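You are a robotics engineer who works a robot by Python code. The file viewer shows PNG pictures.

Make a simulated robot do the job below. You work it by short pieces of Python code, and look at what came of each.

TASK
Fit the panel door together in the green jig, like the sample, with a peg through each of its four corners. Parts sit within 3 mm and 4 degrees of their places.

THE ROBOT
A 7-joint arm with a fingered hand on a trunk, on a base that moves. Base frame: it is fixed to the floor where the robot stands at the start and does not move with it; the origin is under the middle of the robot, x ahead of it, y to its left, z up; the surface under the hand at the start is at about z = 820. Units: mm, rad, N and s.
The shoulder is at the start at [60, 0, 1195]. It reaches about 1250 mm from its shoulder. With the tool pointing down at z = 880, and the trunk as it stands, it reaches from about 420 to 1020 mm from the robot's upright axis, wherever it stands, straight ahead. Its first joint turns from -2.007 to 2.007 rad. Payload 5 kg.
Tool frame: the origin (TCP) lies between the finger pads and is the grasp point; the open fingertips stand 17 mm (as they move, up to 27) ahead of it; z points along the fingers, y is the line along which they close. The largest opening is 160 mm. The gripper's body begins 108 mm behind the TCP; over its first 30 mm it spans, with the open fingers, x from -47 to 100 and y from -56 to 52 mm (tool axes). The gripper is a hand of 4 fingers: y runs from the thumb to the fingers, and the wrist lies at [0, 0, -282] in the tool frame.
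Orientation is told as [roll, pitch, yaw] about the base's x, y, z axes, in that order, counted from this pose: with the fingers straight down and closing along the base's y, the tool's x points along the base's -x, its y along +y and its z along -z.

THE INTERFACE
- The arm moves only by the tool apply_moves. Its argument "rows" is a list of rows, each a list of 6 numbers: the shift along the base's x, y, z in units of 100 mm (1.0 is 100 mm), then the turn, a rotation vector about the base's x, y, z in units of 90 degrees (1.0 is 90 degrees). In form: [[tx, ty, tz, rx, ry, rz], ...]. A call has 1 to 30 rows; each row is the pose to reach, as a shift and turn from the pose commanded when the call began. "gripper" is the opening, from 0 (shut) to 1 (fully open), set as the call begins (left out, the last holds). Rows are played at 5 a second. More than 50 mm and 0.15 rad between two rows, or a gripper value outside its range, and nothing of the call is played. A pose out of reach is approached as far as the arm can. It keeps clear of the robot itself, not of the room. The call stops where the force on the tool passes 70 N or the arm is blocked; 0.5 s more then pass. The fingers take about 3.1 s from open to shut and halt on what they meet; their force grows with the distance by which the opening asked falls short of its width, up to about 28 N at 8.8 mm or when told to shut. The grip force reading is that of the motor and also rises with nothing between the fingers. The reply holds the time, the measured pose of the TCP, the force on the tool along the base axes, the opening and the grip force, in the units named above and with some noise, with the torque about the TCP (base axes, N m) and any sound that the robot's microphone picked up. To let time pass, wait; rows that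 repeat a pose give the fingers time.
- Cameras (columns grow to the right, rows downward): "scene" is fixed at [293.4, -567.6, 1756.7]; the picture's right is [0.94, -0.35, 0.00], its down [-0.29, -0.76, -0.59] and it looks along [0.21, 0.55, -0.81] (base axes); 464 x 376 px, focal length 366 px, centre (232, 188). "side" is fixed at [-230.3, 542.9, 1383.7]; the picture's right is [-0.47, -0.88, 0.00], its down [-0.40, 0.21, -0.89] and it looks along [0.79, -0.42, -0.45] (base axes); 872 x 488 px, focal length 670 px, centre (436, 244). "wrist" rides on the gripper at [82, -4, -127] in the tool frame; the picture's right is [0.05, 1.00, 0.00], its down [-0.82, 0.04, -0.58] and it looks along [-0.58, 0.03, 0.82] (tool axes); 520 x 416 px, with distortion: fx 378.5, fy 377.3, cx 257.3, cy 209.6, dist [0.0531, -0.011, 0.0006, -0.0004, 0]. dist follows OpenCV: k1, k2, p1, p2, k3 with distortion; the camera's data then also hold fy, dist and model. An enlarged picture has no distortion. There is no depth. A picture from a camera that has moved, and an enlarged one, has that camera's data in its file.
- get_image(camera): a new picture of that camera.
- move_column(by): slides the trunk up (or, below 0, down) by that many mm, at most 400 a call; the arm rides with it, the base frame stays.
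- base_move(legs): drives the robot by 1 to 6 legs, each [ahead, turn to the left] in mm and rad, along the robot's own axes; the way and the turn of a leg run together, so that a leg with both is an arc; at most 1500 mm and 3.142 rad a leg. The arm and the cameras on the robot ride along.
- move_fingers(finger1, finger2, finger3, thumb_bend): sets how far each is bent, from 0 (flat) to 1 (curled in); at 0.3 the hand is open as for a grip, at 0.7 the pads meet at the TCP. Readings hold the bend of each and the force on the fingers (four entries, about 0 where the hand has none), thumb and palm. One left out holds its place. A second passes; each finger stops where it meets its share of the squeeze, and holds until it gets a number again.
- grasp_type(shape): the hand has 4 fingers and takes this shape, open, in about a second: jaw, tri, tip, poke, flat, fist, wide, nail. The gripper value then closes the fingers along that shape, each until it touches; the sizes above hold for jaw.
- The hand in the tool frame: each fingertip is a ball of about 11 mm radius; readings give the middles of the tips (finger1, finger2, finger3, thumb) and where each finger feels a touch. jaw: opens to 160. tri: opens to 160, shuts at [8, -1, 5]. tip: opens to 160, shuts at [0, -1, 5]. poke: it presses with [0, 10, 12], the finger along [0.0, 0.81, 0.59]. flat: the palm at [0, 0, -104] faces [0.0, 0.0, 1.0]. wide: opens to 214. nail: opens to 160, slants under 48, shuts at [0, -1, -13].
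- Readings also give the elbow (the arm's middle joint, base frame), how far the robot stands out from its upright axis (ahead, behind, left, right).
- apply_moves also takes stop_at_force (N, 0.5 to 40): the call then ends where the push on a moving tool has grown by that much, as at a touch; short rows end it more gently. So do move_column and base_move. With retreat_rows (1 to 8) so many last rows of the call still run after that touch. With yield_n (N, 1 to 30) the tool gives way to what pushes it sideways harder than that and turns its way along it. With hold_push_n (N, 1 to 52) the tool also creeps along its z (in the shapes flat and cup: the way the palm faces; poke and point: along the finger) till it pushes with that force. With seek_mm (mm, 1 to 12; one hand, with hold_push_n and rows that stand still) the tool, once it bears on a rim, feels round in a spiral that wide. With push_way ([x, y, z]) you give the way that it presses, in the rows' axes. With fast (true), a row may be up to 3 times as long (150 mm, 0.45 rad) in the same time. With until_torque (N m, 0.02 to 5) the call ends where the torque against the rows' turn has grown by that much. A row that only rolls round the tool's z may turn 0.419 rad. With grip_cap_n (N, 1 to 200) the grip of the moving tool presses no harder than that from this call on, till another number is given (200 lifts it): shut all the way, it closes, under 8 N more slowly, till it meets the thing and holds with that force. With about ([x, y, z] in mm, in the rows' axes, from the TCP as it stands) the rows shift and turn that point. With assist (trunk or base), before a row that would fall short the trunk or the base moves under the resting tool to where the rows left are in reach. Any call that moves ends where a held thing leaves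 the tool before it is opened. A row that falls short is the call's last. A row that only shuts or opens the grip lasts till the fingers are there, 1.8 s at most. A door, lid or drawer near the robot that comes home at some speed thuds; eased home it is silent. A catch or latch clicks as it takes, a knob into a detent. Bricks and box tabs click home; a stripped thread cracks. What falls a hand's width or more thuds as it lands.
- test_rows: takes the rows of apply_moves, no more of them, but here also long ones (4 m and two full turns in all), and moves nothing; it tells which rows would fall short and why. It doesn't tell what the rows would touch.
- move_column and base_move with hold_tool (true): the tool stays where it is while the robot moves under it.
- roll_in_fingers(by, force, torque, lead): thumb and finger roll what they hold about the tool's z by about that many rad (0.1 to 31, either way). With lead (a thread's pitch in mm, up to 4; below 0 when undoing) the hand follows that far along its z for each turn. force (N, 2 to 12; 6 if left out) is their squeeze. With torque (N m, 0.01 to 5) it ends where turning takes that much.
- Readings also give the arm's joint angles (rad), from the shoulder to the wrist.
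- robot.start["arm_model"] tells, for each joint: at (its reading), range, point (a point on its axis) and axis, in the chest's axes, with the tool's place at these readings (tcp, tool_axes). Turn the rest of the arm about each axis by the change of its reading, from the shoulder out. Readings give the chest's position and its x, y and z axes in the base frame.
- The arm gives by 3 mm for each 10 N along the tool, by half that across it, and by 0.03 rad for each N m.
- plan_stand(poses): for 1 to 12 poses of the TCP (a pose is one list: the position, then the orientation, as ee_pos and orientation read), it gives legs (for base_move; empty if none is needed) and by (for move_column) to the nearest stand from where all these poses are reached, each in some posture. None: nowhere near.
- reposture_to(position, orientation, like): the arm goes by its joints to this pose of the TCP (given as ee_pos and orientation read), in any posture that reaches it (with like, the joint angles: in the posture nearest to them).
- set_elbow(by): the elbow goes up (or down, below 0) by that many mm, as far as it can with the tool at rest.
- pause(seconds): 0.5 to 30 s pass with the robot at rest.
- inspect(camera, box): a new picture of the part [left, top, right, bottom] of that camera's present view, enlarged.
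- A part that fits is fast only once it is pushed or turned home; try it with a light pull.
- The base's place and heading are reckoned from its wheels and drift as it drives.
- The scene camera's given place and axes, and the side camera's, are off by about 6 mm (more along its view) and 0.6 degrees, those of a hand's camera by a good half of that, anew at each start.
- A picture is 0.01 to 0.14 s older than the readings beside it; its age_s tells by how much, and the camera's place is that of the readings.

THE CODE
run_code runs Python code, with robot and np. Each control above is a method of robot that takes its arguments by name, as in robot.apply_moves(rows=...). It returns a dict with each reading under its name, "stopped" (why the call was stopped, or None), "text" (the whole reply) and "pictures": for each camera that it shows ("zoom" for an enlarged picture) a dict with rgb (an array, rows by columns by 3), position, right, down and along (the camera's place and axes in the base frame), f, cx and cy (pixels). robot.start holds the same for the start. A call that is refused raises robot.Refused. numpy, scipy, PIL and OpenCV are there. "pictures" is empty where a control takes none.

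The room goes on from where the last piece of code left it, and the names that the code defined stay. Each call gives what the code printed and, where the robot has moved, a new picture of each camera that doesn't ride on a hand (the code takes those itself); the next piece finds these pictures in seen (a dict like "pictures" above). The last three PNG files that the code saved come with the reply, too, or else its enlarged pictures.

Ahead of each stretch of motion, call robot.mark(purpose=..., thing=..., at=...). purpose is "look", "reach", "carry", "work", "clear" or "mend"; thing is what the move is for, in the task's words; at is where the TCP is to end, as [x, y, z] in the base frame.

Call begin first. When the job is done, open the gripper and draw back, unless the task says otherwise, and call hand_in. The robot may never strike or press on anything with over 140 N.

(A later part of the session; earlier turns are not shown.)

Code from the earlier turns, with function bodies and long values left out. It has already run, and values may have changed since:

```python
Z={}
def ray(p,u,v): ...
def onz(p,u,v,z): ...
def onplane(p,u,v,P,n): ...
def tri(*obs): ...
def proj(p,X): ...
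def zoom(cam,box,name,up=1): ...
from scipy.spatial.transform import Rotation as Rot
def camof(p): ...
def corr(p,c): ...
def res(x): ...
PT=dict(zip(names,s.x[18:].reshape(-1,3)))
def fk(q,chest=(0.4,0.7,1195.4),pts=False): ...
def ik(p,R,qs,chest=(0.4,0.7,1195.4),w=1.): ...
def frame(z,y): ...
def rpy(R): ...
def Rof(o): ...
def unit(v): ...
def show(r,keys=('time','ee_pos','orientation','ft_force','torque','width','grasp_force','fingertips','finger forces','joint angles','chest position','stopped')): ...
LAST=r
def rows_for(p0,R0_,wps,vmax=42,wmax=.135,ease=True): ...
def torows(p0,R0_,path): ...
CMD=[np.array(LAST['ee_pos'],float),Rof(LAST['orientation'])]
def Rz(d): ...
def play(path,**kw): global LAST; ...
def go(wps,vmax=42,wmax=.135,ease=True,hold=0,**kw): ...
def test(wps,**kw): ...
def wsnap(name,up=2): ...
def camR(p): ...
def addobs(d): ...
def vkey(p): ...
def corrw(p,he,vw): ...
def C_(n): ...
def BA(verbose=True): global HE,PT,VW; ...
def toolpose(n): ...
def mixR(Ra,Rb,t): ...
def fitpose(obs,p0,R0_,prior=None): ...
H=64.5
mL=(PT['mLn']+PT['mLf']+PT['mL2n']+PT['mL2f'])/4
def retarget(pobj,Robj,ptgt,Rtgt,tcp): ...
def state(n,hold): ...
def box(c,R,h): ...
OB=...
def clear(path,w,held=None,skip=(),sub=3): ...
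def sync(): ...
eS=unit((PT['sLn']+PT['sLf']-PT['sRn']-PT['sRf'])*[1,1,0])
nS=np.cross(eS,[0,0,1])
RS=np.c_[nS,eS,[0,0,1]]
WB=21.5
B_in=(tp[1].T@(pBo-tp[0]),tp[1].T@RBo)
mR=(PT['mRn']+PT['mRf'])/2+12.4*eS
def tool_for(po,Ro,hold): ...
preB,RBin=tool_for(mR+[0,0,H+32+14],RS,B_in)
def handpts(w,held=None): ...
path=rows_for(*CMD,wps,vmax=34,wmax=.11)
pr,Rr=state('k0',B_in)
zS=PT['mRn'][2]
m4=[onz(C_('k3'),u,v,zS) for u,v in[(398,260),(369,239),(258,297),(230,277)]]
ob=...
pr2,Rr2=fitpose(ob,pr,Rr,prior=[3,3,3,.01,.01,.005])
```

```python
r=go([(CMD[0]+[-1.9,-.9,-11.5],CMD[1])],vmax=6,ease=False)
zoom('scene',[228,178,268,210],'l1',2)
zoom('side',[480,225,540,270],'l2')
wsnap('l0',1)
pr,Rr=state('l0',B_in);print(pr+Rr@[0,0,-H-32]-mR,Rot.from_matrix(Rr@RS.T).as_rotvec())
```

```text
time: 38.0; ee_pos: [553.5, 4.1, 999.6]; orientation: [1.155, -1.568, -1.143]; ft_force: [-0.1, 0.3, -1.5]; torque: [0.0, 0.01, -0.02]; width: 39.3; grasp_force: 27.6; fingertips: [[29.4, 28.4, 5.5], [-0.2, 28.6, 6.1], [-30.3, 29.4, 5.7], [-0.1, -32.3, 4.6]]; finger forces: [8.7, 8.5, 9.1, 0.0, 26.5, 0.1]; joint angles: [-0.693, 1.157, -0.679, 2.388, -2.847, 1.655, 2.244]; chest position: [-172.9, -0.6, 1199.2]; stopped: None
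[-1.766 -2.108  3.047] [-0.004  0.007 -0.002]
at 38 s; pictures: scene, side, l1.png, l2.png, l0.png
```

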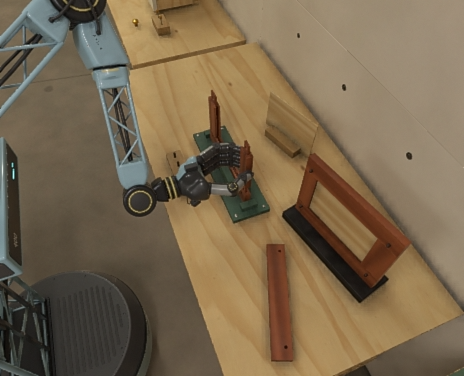

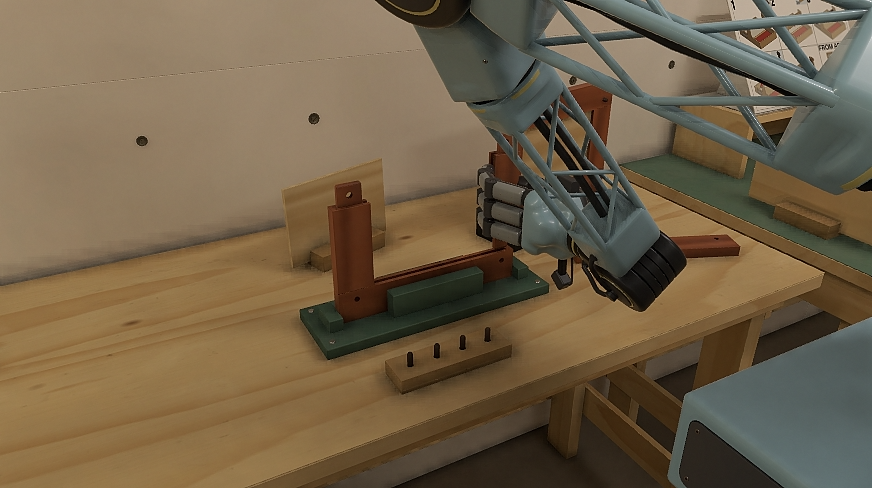

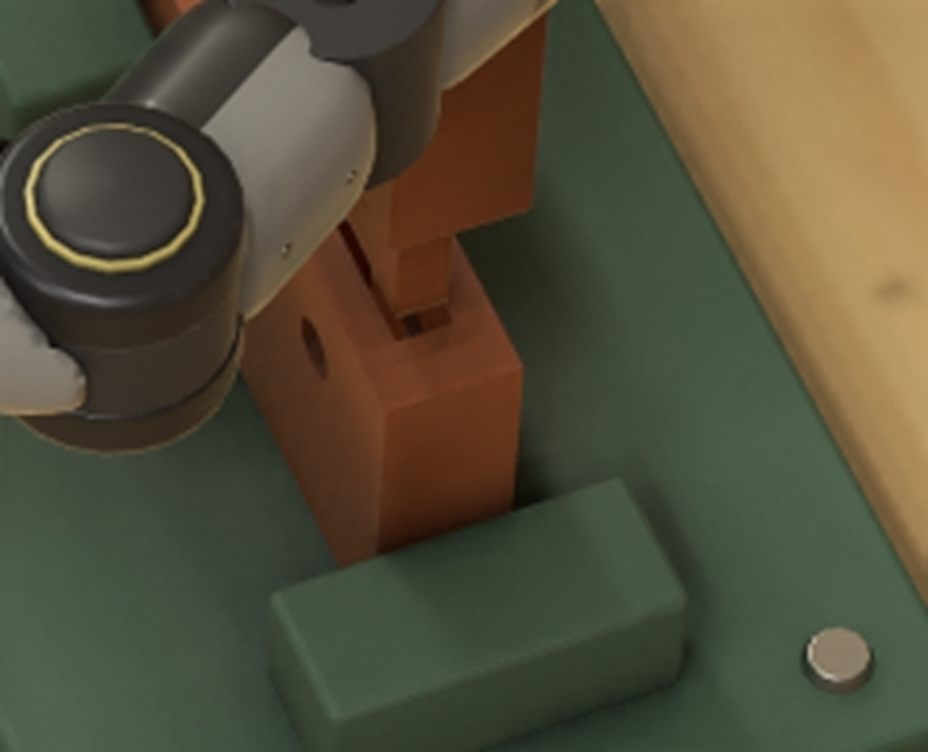

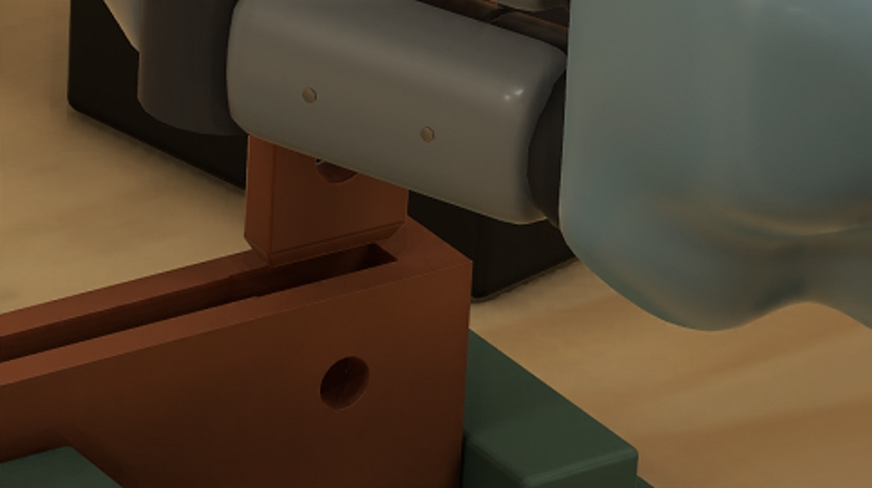

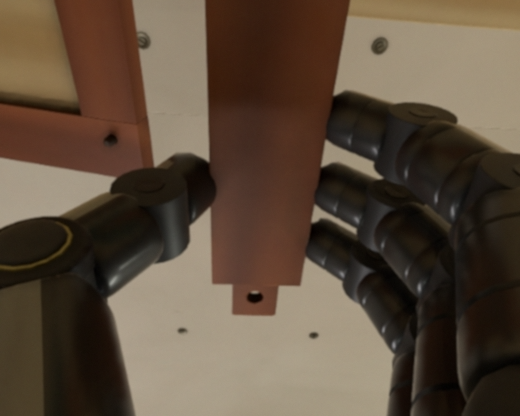

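```python
ob=[('l2',268,254,(-3.5,11.8,-H-29)),('l2',406,221,(-3.5,-11.8,-H-29)),('l2',244,235,(3.5,11.8,-H-29)),('l1',390,251,(-9,-WB,-H)),('l1',532,208,(9,-WB,-H)),('l1',396,316,(-3.5,-11.8,-H-29)),('l1',447,300,(3.5,-11.8,-H-29))]
pr3,Rr3=fitpose(ob,pr,Rr2,prior=[3,3,3,.002,.002,.002])
print(pr3+Rr3@[0,0,-H-32]-mR,Rot.from_matrix(Rr3@RS.T).as_rotvec())
```

```text
res [[2.6, 0.7], [-0.8, 0.2], [0.9, 0.6], [3.6, -0.3], [-2.1, 0.1], [-0.1, -0.7], [0.6, -0.9]]
[-0.577 -1.353  3.514] [ 0.004  0.001 -0.009]
at 38 s; pictures: none, as the robot has not moved
```

```python
p=CMD[0].copy()+[.5,1.1,0]
robot.mark(purpose='work',thing='narrow rail into the right mortise',at=[float(p[0]),float(p[1]),float(p[2]-36)])
r=go([(p+[0,0,-2],CMD[1]),(p+[0,0,-38],CMD[1])],vmax=4,ease=False,stop_at_force=10)
zoom('scene',[228,168,278,208],'l3',2)
zoom('side',[470,215,550,275],'l4')
wsnap('l0',1)
pr,Rr=state('l0',B_in);print(pr+Rr@[0,0,-H]-mR,Rot.from_matrix(Rr@RS.T).as_rotvec())
```

```text
time: 40.4; ee_pos: [554.5, 5.2, 961.6]; orientation: [2.463, -1.567, -2.448]; ft_force: [-0.2, 0.0, 5.5]; torque: [-0.06, -0.07, 0.0]; width: 39.2; grasp_force: 27.7; fingertips: [[29.4, 28.4, 5.5], [-0.2, 28.6, 6.1], [-30.3, 29.4, 5.7], [-0.1, -32.3, 4.6]]; finger forces: [8.6, 8.4, 9.8, 0.0, 26.9, 0.0]; joint angles: [-0.714, 1.264, -0.67, 2.346, -2.77, 1.669, 2.297]; chest position: [-173.4, -0.7, 1199.4]; stopped: None
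[-3.289 -0.568 -0.791] [-0.002  0.003 -0.001]
at 40 s; pictures: scene, side, l3.png, l4.png, l0.png
```

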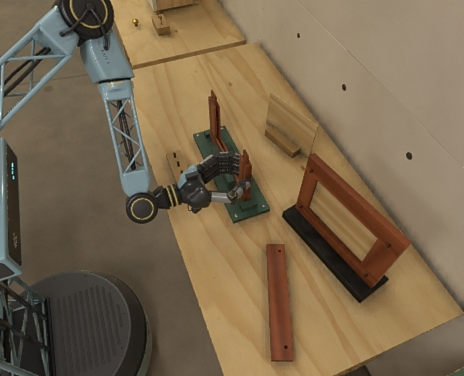

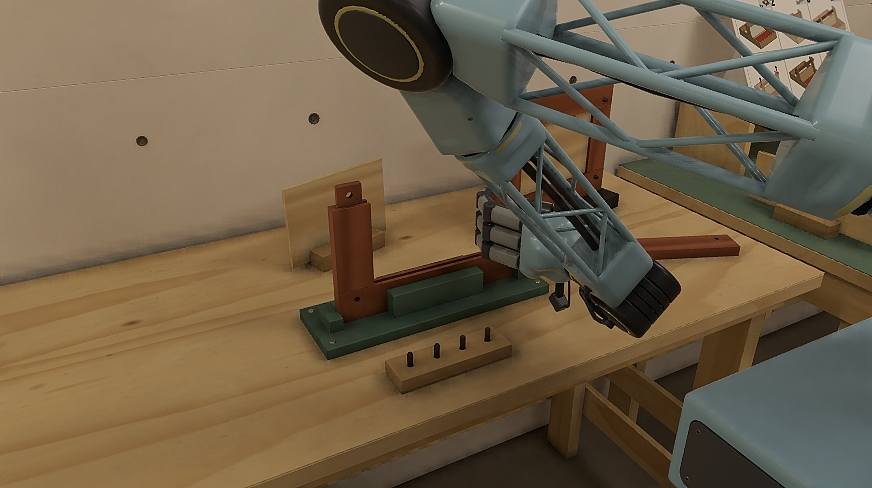

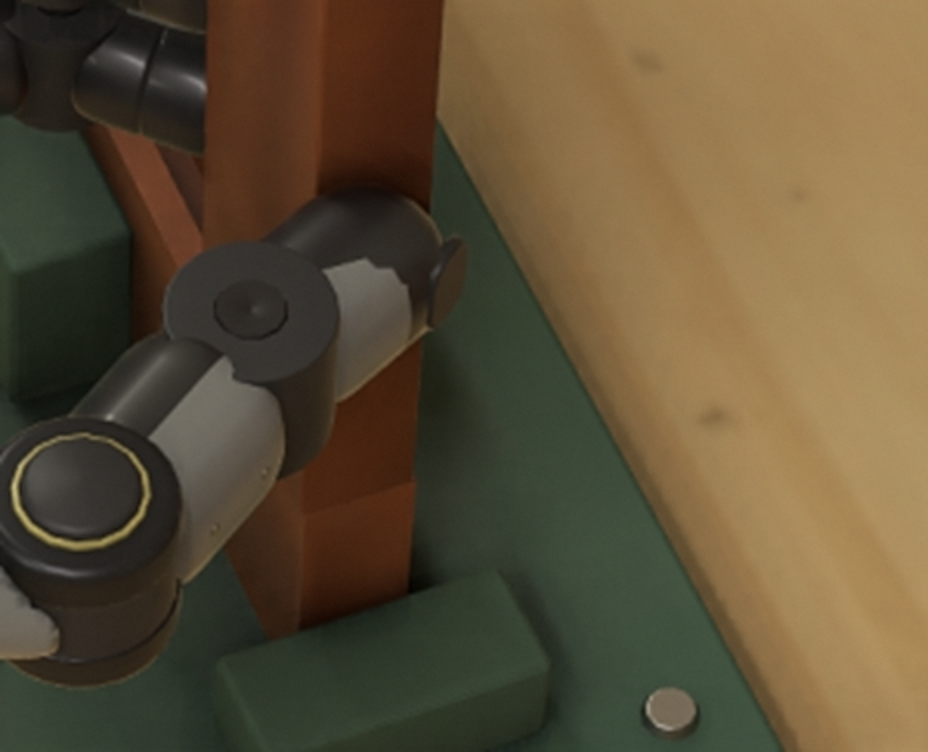

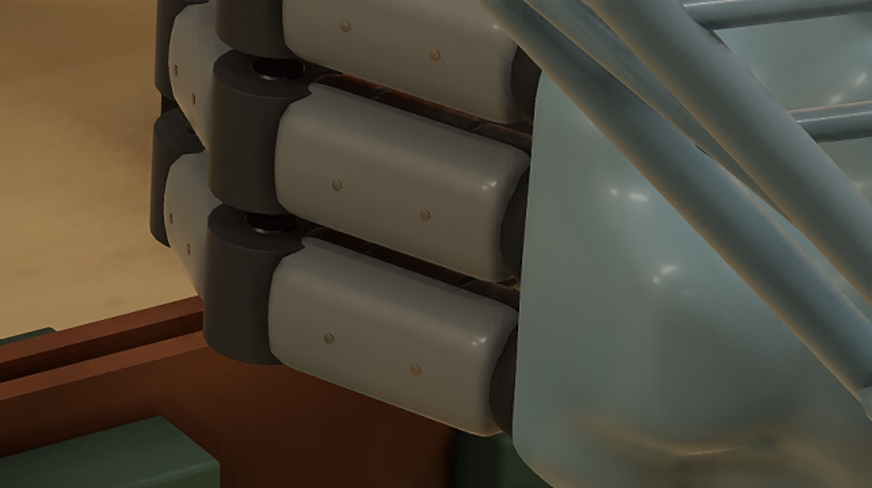

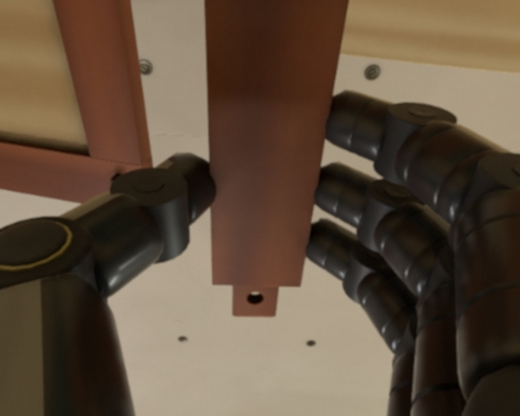

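```python
zoom('side',[270,178,310,204],'m1')
zoom('side',[280,252,320,278],'m2')
zoom('side',[360,150,400,176],'m3')
OB['railB']=box(mR+[0,0,81],RS,[9,22,81])
print(PT['PtL'],PT['PtR'],PT['PbL'])
```

```text
[772.558 292.02  971.153] [836.454  89.815 971.213] [766.725 289.125 828.172]
at 40 s; pictures: m1.png, m2.png, m3.png
```

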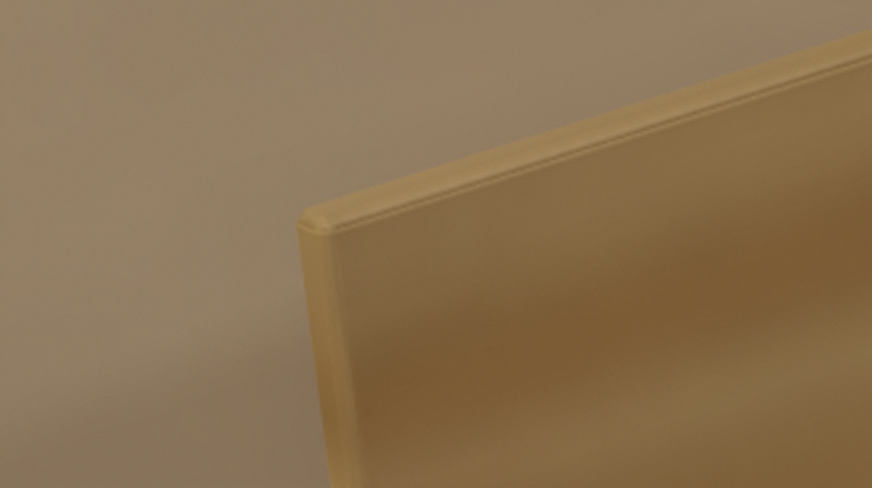

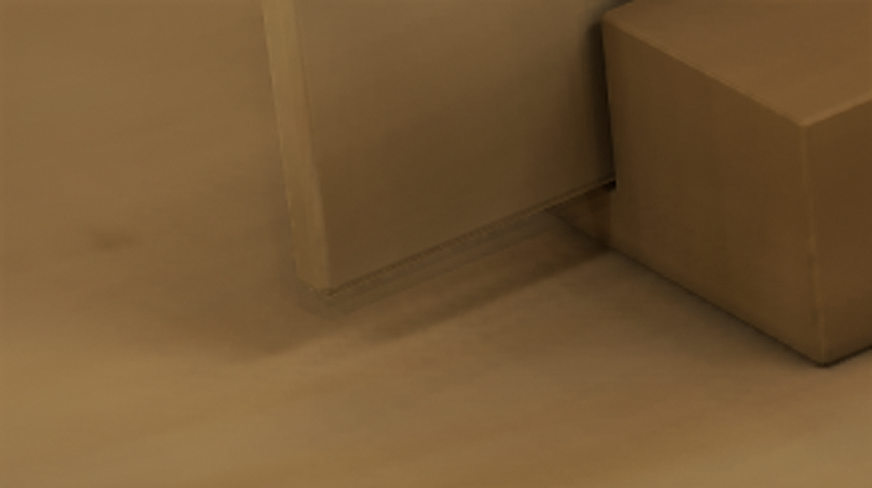

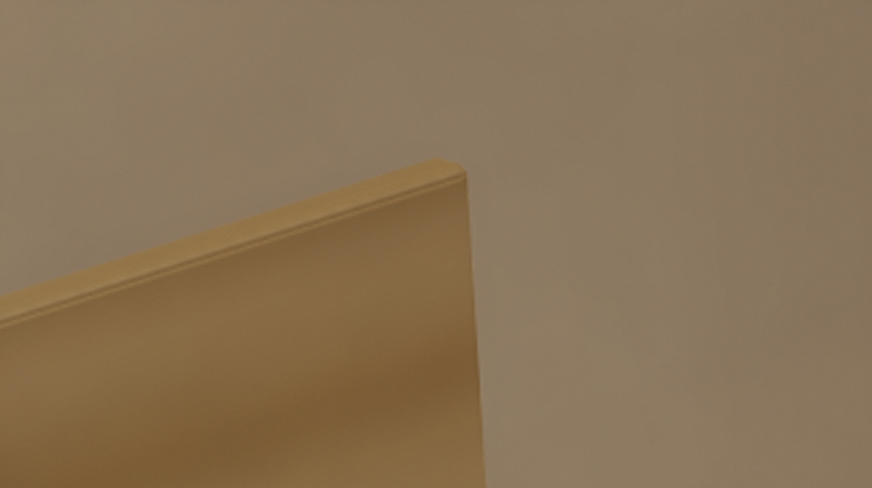

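```python
CMD[0]=np.array([555.5,6.0,960.5]);CMD[1]=RBin.copy()
eP=unit((PT['PtL']-PT['PtR'])*[1,1,0]);nP=np.cross(eP,[0,0,1]);cP=(PT['PtL']+PT['PtR'])/2
tl=np.radians(4.4)
RP=frame(np.array([0,0,-1])*np.cos(tl)+nP*np.sin(tl),nP)
gP=np.array([0,-1,5.])   # middle between the tips, tool frame
pP=cP-[0,0,18]-RP@gP
print(pP,rpy(RP))
Rn=CMD[1];p=CMD[0]+[0,0,1.5]
wps=[(p-38*nS,Rn),([500,55,1040],mixR(Rn,RP,.3)),([560,120,1100],mixR(Rn,RP,.65)),([740,175,1060],mixR(Rn,RP,.95)),(pP+[0,0,45],RP)]
path=rows_for(*CMD,wps,vmax=36,wmax=.12);clear(path,56)
print(len(path),robot.test_rows(rows=torows(*CMD,path))['text'])
print(robot.test_rows(rows=torows(*CMD,path+[(pP,RP)]))['text'])
```

```text
[805.091 191.102 958.245] [ 0.077 -0.    -1.265]
   table (35.0, 1, [82.0, -4.0, -135.0]) [35.0, 37.6, 49.7, 74.9, 106.4, 139.9, 171.4, 200.2, 216.5, 229.7, 240.3, 247.9, 251.1, 248.0, 242.5, 235.1, 226.4, 216.7, 199.7, 175.4, 162.3]
   stile (32.0, 1, [30.0, 39.0, 6.0]) [32.0, 38.8, 52.5, 68.3, 87.9, 108.3, 126.1, 140.3, 153.8, 166.7, 178.4, 183.7, 184.4, 181.1, 178.3, 178.3, 182.4, 190.7, 199.1, 204.1, 205.9]
   panel (31.0, 21, [0.0, -39.0, 6.0]) [269.0, 288.7, 301.2, 302.3, 301.6, 300.6, 298.7, 293.7, 285.4, 274.8, 262.1, 247.4, 228.5, 200.4, 166.7, 132.0, 100.8, 77.3, 56.5, 38.1, 31.0]
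   railB (5.3, 1, [-30.0, 39.0, 6.0]) [5.3, 16.4, 27.5, 30.7, 35.1, 40.7, 49.4, 51.5, 49.6, 49.3, 51.6, 57.1, 64.2, 72.8, 83.1, 94.8, 111.7, 131.1, 151.5, 170.2, 187.1]
21 every row is in reach
fingertips at the last pose, as now bent (base frame): [[821.0, 228.0, 999.0], [830.0, 199.0, 999.0], [840.0, 171.0, 999.0], [772.0, 181.0, 996.0]]
every row is in reach
fingertips at the last pose, as now bent (base frame): [[821.0, 228.0, 954.0], [830.0, 199.0, 954.0], [840.0, 171.0, 954.0], [772.0, 181.0, 951.0]]
at 40 s; pictures: scene, side
```

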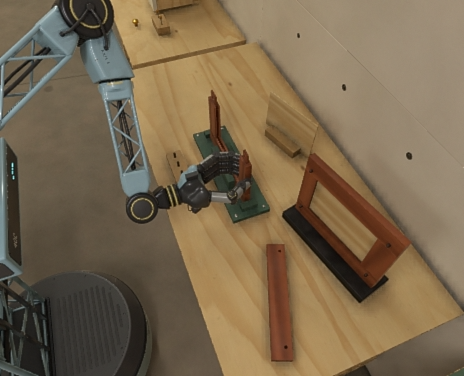

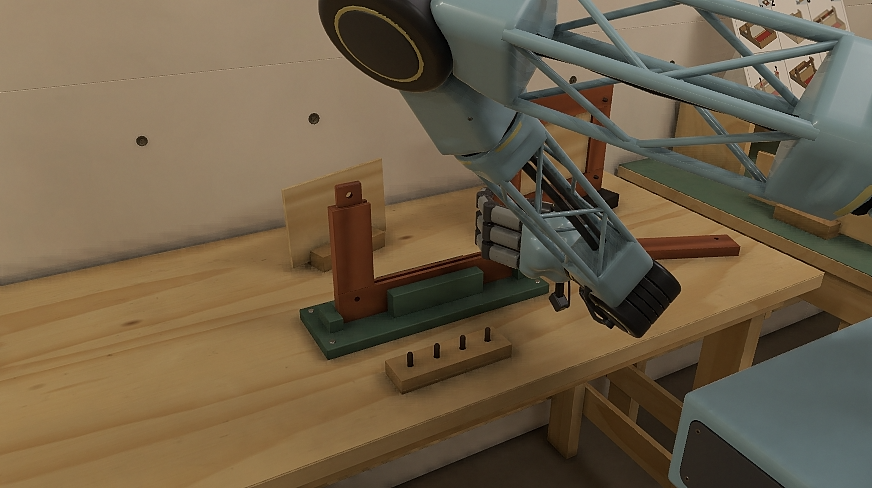

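```python
robot.mark(purpose='clear',thing='narrow rail',at=[float(x) for x in p-38*nS])
r=go([(CMD[0],CMD[1])],gripper=.35)
robot.mark(purpose='reach',thing='panel',at=[float(x) for x in pP])
r=play(path)
wsnap('n0')
print(toolpose('n0')[0],CMD[0])
```

```text
time: 42.5; ee_pos: [554.6, 5.4, 961.3]; orientation: [1.215, -1.568, -1.202]; ft_force: [0.9, 0.2, -0.5]; torque: [-0.02, -0.02, 0.0]; width: 56.5; grasp_force: 0.1; fingertips: [[29.6, 37.1, 6.1], [-0.1, 38.3, 6.4], [-30.3, 38.7, 5.5], [-0.5, -40.4, 3.7]]; finger forces: [0.0, 0.0, 0.0, 0.1, 0.0, 0.0]; joint angles: [-0.716, 1.26, -0.67, 2.347, -2.773, 1.665, 2.297]; chest position: [-173.0, -0.7, 1199.3]; stopped: None
time: 48.0; ee_pos: [802.6, 189.4, 1004.2]; orientation: [0.072, 0.008, -1.264]; ft_force: [-0.4, -0.2, 0.4]; torque: [0.02, 0.04, 0.03]; width: 56.5; grasp_force: 0.1; fingertips: [[29.7, 39.3, 6.3], [0.3, 39.6, 5.8], [-30.2, 39.0, 6.0], [-0.5, -40.4, 3.7]]; finger forces: [0.0, 0.0, 0.0, 0.0, 0.0, 0.0]; joint angles: [-0.522, 1.264, -1.011, 0.784, -2.149, -1.365, 2.698]; chest position: [-173.0, -0.7, 1199.0]; stopped: None
[ 803.904  190.392 1004.672] [ 805.091  191.102 1003.245]
at 48 s; pictures: scene, side, n0.png
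```

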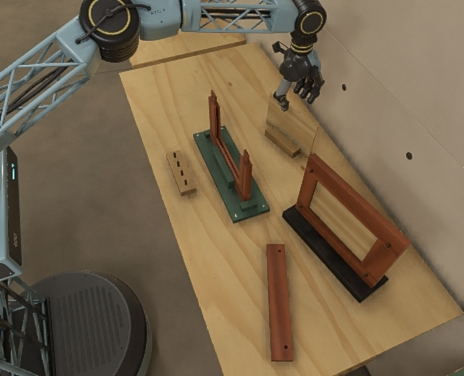

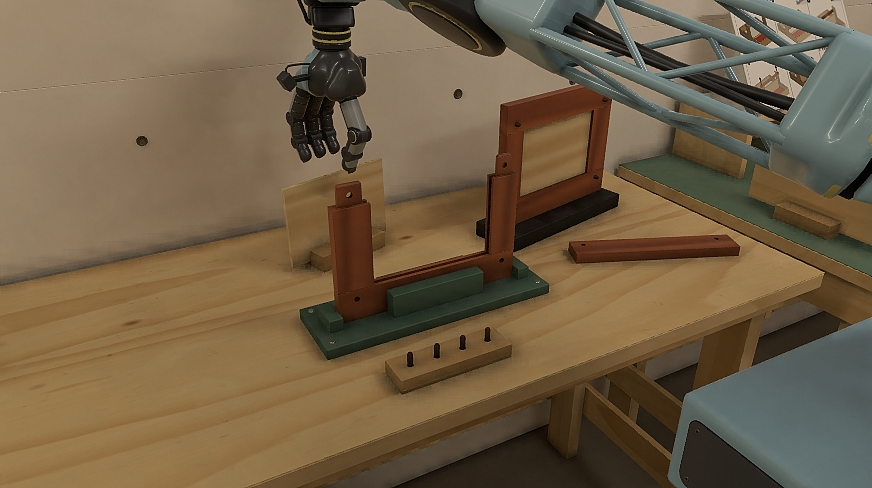

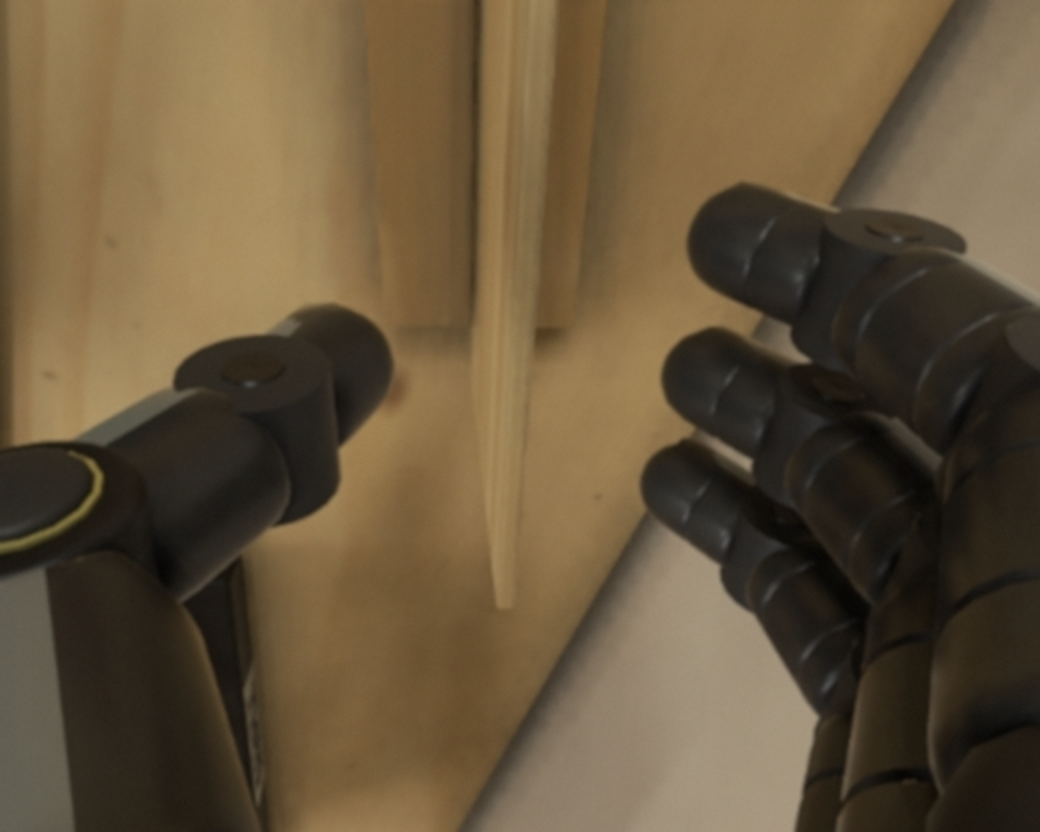

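```python
for t in(0,.4,.6,1):print(t,proj(C_('n0'),PT['PtR']*(1-t)+PT['PtL']*t))
zoom('side',[315,175,385,215],'o1')
zoom('side',[470,147,540,187],'o2')
zoom('scene',[195,85,235,115],'o3',2)
```

```text
0 [501.943 607.541]
0.4 [515.699 384.091]
0.6 [525.489 224.478]
1 [ 558.013 -308.807]
at 48 s; pictures: o1.png, o2.png, o3.png
```

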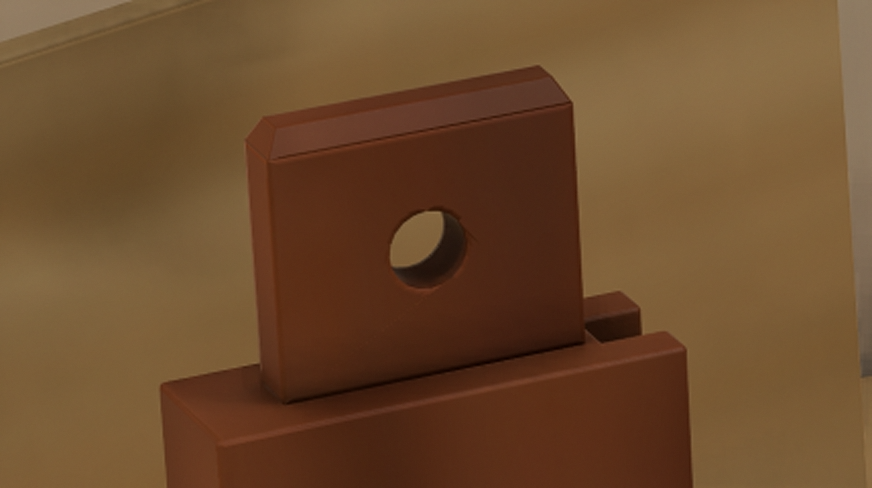

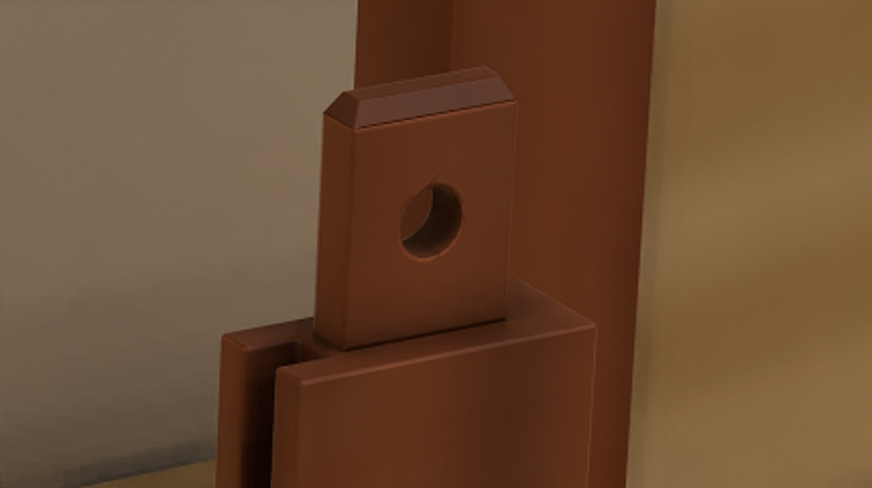

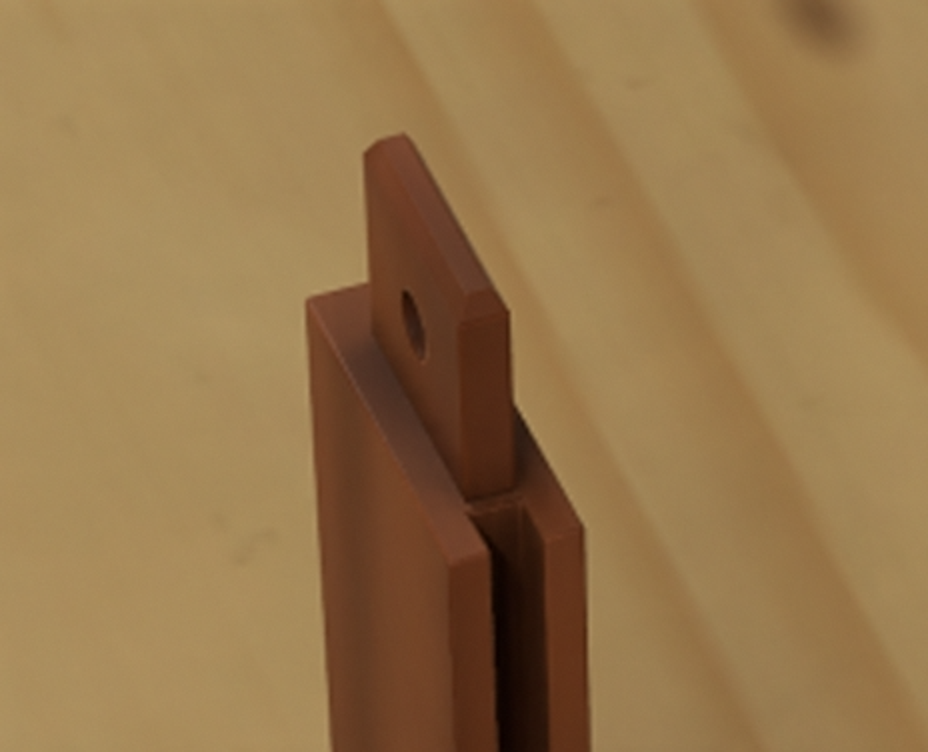

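```python
zoom('scene',[228,143,268,175],'o4',2)
```

```text
at 48 s; pictures: o4.png
```

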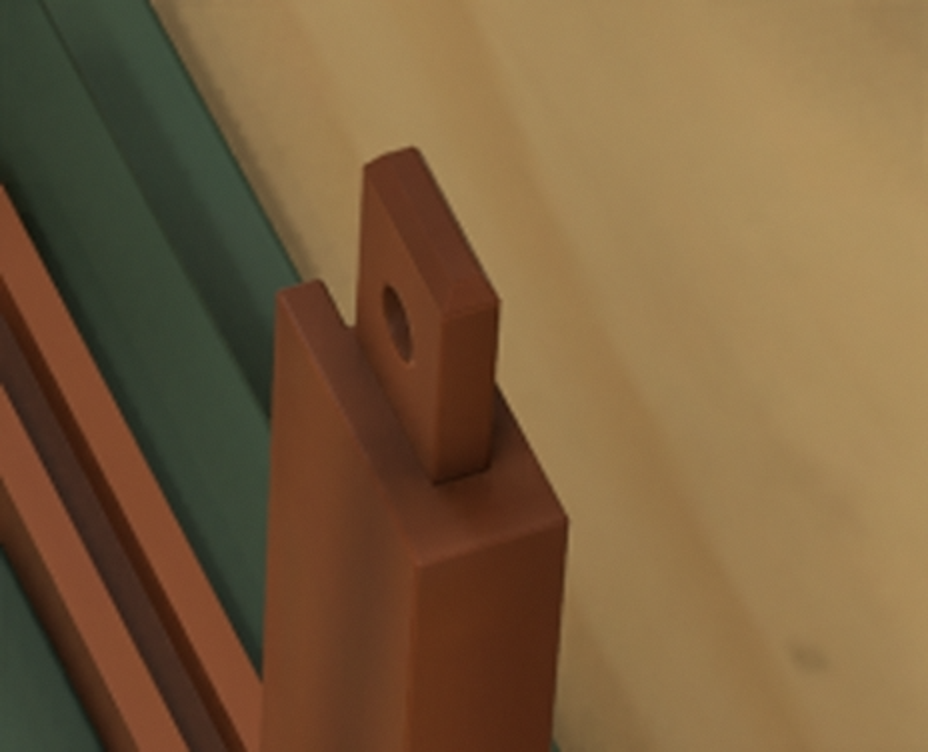

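```python
def T2(a,ua,va,b,ub,vb):return tri((C_(a),ua,va),(C_(b),ub,vb))
def inS(X):return (RS.T@(np.array(X)-(mL+mR)/2)).round(2)
mL=(PT['mLn']+PT['mLf']+PT['mL2n']+PT['mL2f'])/4;mR=np.mean(m4,0)
print(inS(mL),inS(mR))
for k,a in dict(A_ten_outer_near=('o1',269,161,'o3',364,154),A_ten_inner_near=('o1',573,103,'o3',459,323),A_sh_outer_near=('o1',218,443,'o3',306,300),A_sh_inner_near=('o1',687,347,'o3',451,564),A_sh_inner_far=('o1',620,291,'o3',584,526),A_hole=('o1',428,248,'o3',414,325),
 B_ten_inner_near=('o2',354,129,'o4',364,166),B_ten_outer_near=('o2',517,100,'o4',443,317),B_sh_inner_near=('o2',298,382,'o4',277,293),B_sh_outer_near=('o2',597,325,'o4',416,566),B_hole=('o2',431,220,'o4',397,324)).items():
    X,e=T2(*a);print(k,X,inS(X),e)
tp=toolpose('n0');print((tp[0]+np.array(LAST['ee_pos']))/2-CMD[0])
robot.mark(purpose='reach',thing='panel',at=[float(x) for x in pP])
r=go([(pP+[1.8,.9,-1],RP)],vmax=14,gripper=.15,ease=False)
wsnap('n1')
```

```text
[  0.11 124.74  -0.  ] [  -0.11 -124.74    0.  ]
A_ten_outer_near [ 559.2  273.9 1046.7] [ -2.72 142.62 158.86] [0.2, 0.2]
A_ten_inner_near [ 559.5  238.3 1046.8] [ -2.87 107.02 158.96] [0.3, 0.3]
A_sh_outer_near [ 553.3  283.8 1017.3] [ -8.49 152.59 129.46] [0.1, 0.1]
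A_sh_inner_near [ 554.   228.2 1017.4] [ -8.5   96.99 129.56] [0.1, 0.1]
A_sh_inner_far [ 572.3  228.8 1017.5] [  9.81  97.36 129.66] [0.2, 0.2]
A_hole [ 559.3  256.2 1032.8] [ -2.84 124.92 144.96] [0.1, 0.1]
B_ten_inner_near [ 561.6   18.2 1046.7] [  -3.58 -113.09  158.86] [0.1, 0.1]
B_ten_outer_near [ 561.4   -5.5 1046.6] [  -4.08 -136.78  158.76] [0.1, 0.1]
B_sh_inner_near [ 555.9   28.2 1017.3] [  -9.15 -103.02  129.46] [0.2, 0.2]
B_sh_outer_near [ 555.3  -15.4 1017.3] [ -10.3  -146.61  129.46] [0.1, 0.1]
B_hole [ 561.3    6.3 1032.9] [  -4.03 -124.98  145.06] [0.0, 0.0]
[-1.839 -1.206  1.191]
time: 49.3; ee_pos: [805.8, 192.0, 957.3]; orientation: [0.072, 0.008, -1.264]; ft_force: [-0.2, -0.8, -0.1]; torque: [0.03, -0.01, -0.04]; width: 26.0; grasp_force: 4.1; fingertips: [[29.8, 22.3, 6.4], [0.2, 23.4, 5.7], [-29.3, 22.3, 6.1], [-0.6, -24.4, 2.6]]; finger forces: [0.0, 0.0, 0.0, 0.0, 0.0, 0.1]; joint angles: [-0.513, 1.311, -0.977, 0.784, -2.145, -1.307, 2.698]; chest position: [-174.4, 0.4, 1200.1]; stopped: None
at 49 s; pictures: scene, side, n1.png
```

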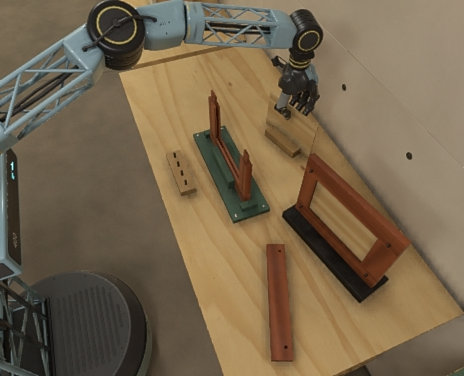

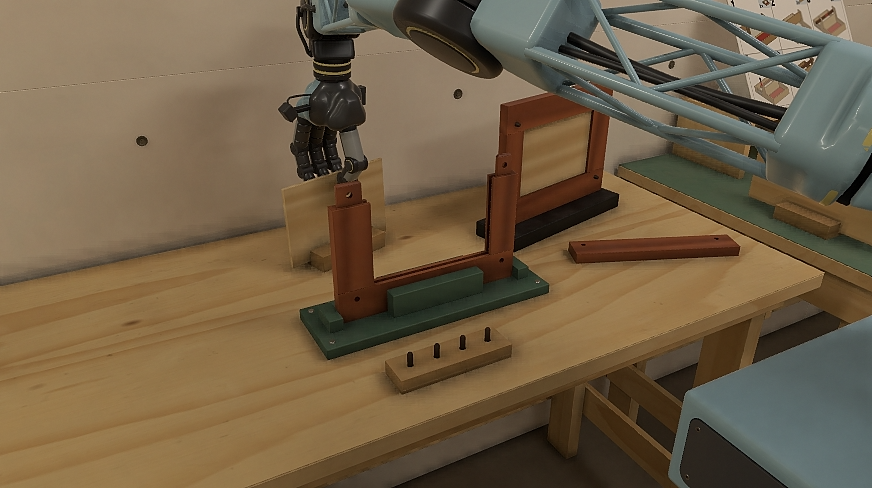

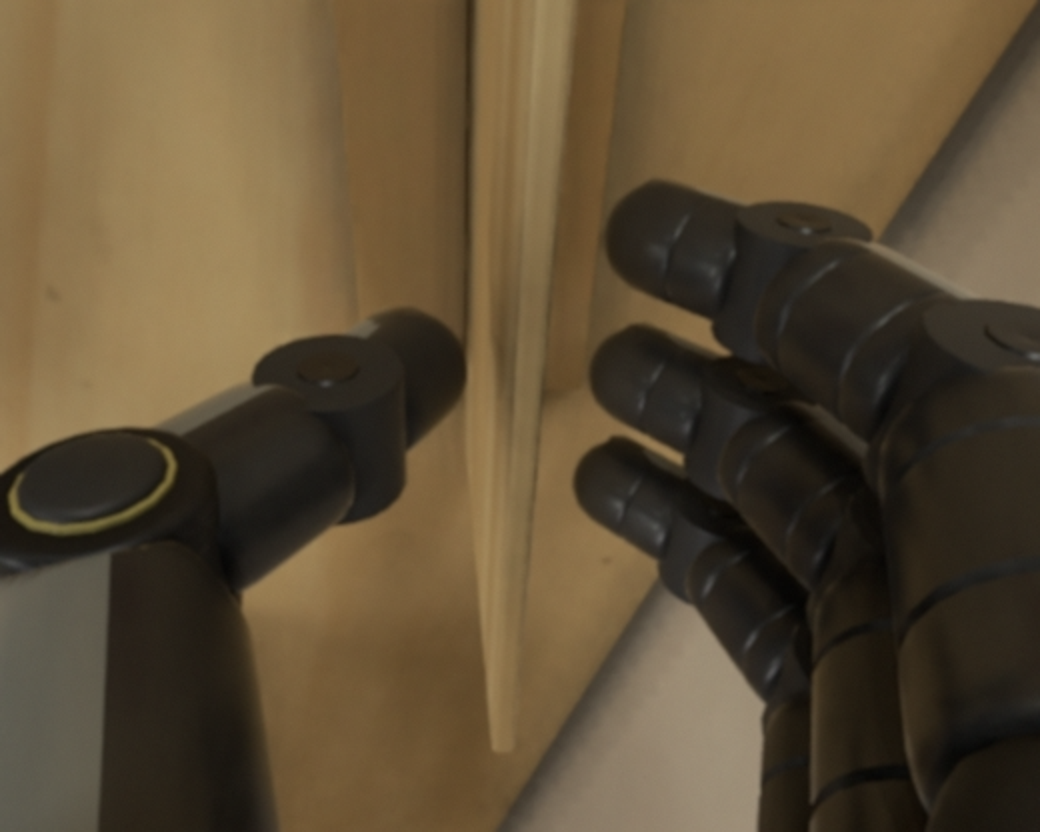

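```python
r=go([(CMD[0],CMD[1])],gripper=0)
wsnap('n2')
zoom('side',[270,140,400,280],'n3')
```

```text
time: 51.5; ee_pos: [805.8, 191.9, 957.4]; orientation: [0.072, 0.008, -1.264]; ft_force: [-0.4, 0.2, 0.3]; torque: [-0.03, -0.02, -0.02]; width: 2.2; grasp_force: 27.7; fingertips: [[30.3, 10.1, 5.9], [0.6, 10.2, 5.5], [-30.1, 10.6, 5.8], [0.2, -13.3, 3.7]]; finger forces: [8.3, 8.3, 7.7, 0.1, 24.4, 0.1]; joint angles: [-0.517, 1.311, -0.977, 0.789, -2.145, -1.306, 2.697]; chest position: [-174.4, 0.4, 1200.1]; stopped: None
at 51 s; pictures: scene, side, n2.png, n3.png
```

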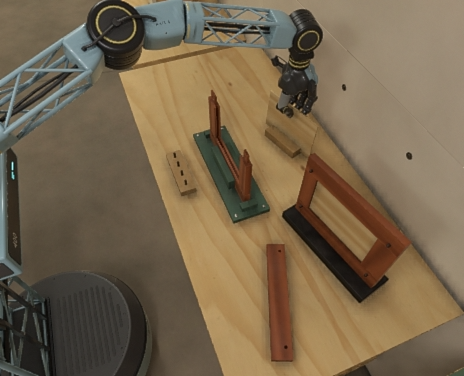

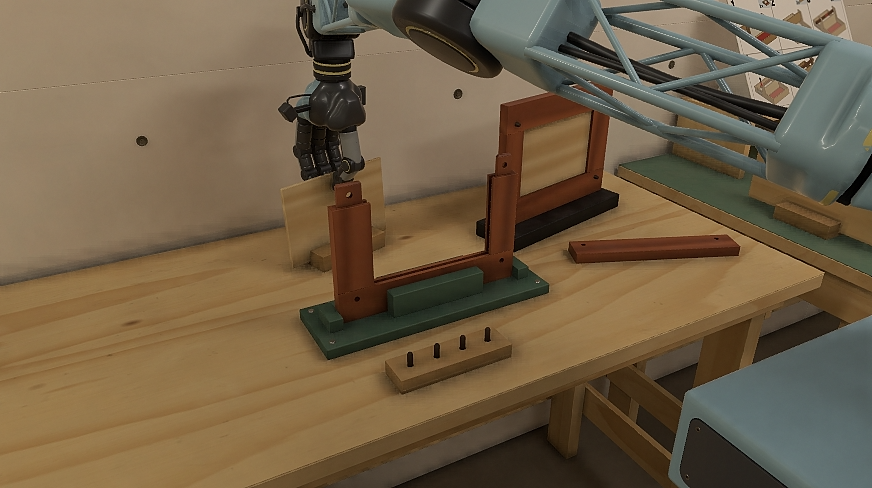

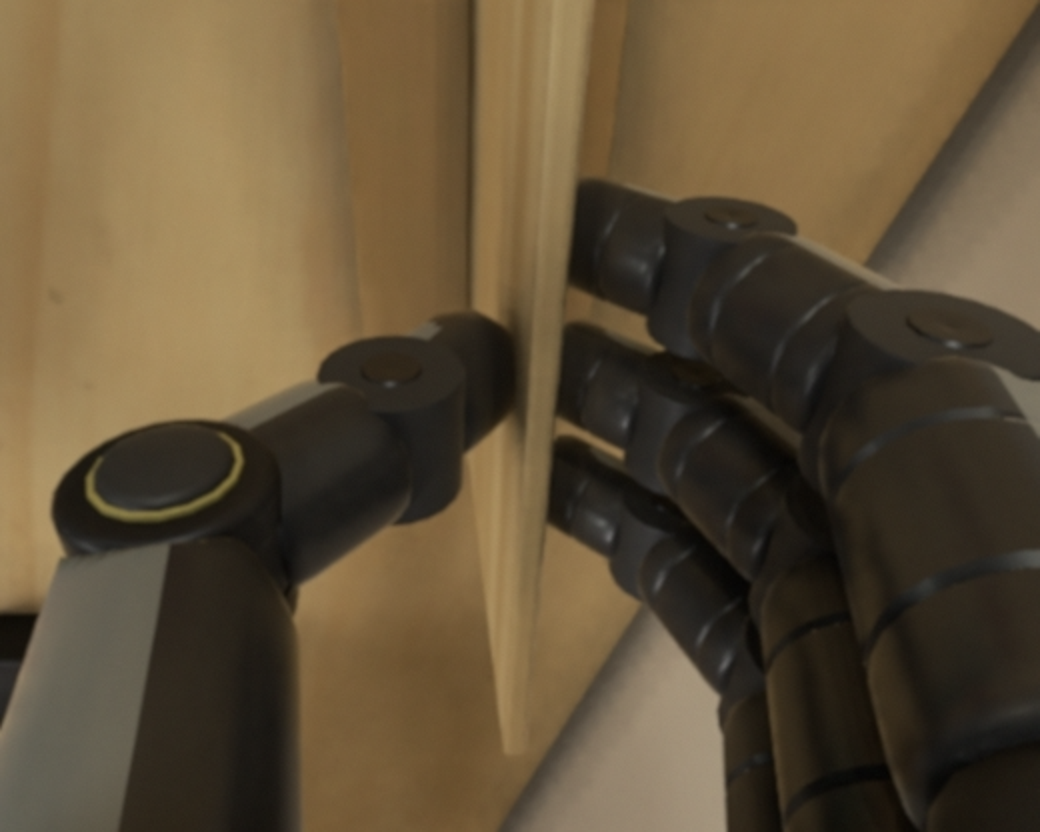

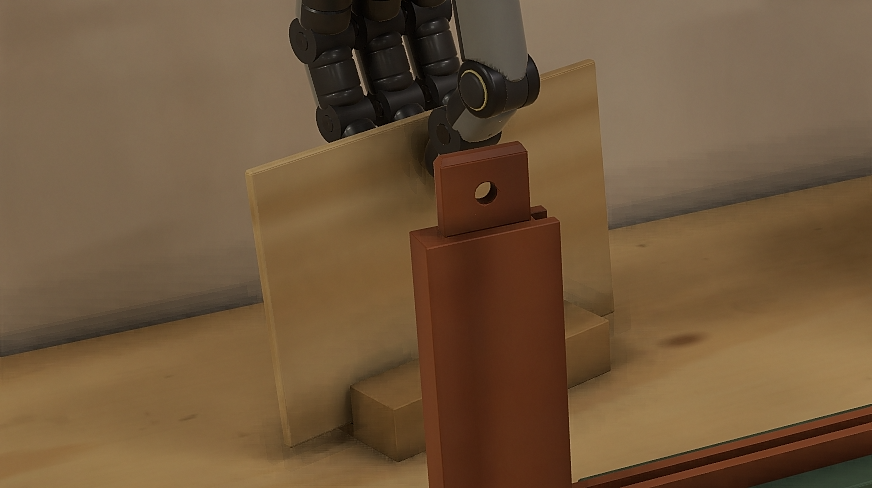

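```python
cF=(mL+mR)/2
RPin=frame(np.array([0,0,-1])*np.cos(tl)+nS*np.sin(tl),nS)
# groove floors: A 97+8, B -103-8 -> middle -3
pPin=cF-3*eS+[0,0,(1050+8+143.5-18)-cF[2]]-RPin@gP
print(pPin)
p=CMD[0].copy()
wps=[(p+[0,0,38],RP),([755,180,1120],mixR(RP,RPin,.3)),([650,150,1192],mixR(RP,RPin,.8)),(pPin+[0,0,0],RPin)]
held=[[x,-1-z*np.sin(tl)*-1*0,z,4] for x in(-104,-50,0,50,104) for z in(-10,60,128)]
path=rows_for(*CMD,wps,vmax=28,wmax=.1);clear(path,3,held,skip=('panel',))
t=robot.test_rows(rows=torows(*CMD,path))['text'];print(len(path),t)
if t.startswith('every row'):
    robot.mark(purpose='carry',thing='panel into the grooves',at=[float(x) for x in pPin])
    r=play(path)
    wsnap('q0')
    zoom('side',[310,20,540,215],'q1')
    zoom('scene',[185,30,285,180],'q2',2)
```

```text
[ 564.385  128.334 1188.562]
   table (9.0, 1, [-104.0, -1.0, 128.0]) [9.0, 26.5, 52.4, 78.4, 104.2, 128.9, 151.3, 171.2, 190.2, 209.0, 224.9, 235.4, 239.2, 238.7, 237.2, 235.9]
   railA (6.9, 16, [104.0, -1.0, 128.0]) [170.0, 173.3, 171.0, 168.2, 166.4, 165.9, 162.5, 152.0, 138.5, 119.5, 99.3, 79.6, 58.2, 35.6, 13.6, 6.9]
   railB (7.0, 16, [-104.0, -1.0, 128.0]) [215.8, 215.8, 214.1, 211.1, 208.3, 206.5, 205.8, 194.2, 174.4, 148.4, 121.3, 94.5, 68.4, 41.5, 15.4, 7.0]
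16 every row is in reach
fingertips at the last pose, as now bent (base frame): [[572.0, 158.0, 1183.0], [572.0, 128.0, 1183.0], [574.0, 98.0, 1184.0], [549.0, 127.0, 1183.0]]
time: 55.2; ee_pos: [563.2, 127.3, 1187.3]; orientation: [0.075, 0.0, -1.556]; ft_force: [0.2, -0.4, -0.3]; torque: [0.04, 0.02, -0.01]; width: 2.2; grasp_force: 27.7; fingertips: [[30.3, 10.1, 5.9], [0.6, 10.2, 5.5], [-30.1, 10.6, 5.8], [0.2, -13.3, 3.7]]; finger forces: [8.2, 8.4, 7.9, 0.1, 24.3, 0.1]; joint angles: [-1.011, 0.775, -1.295, 1.635, -2.344, -1.264, 2.709]; chest position: [-172.8, 0.5, 1199.0]; stopped: None
at 55 s; pictures: scene, side, q0.png, q1.png, q2.png
```

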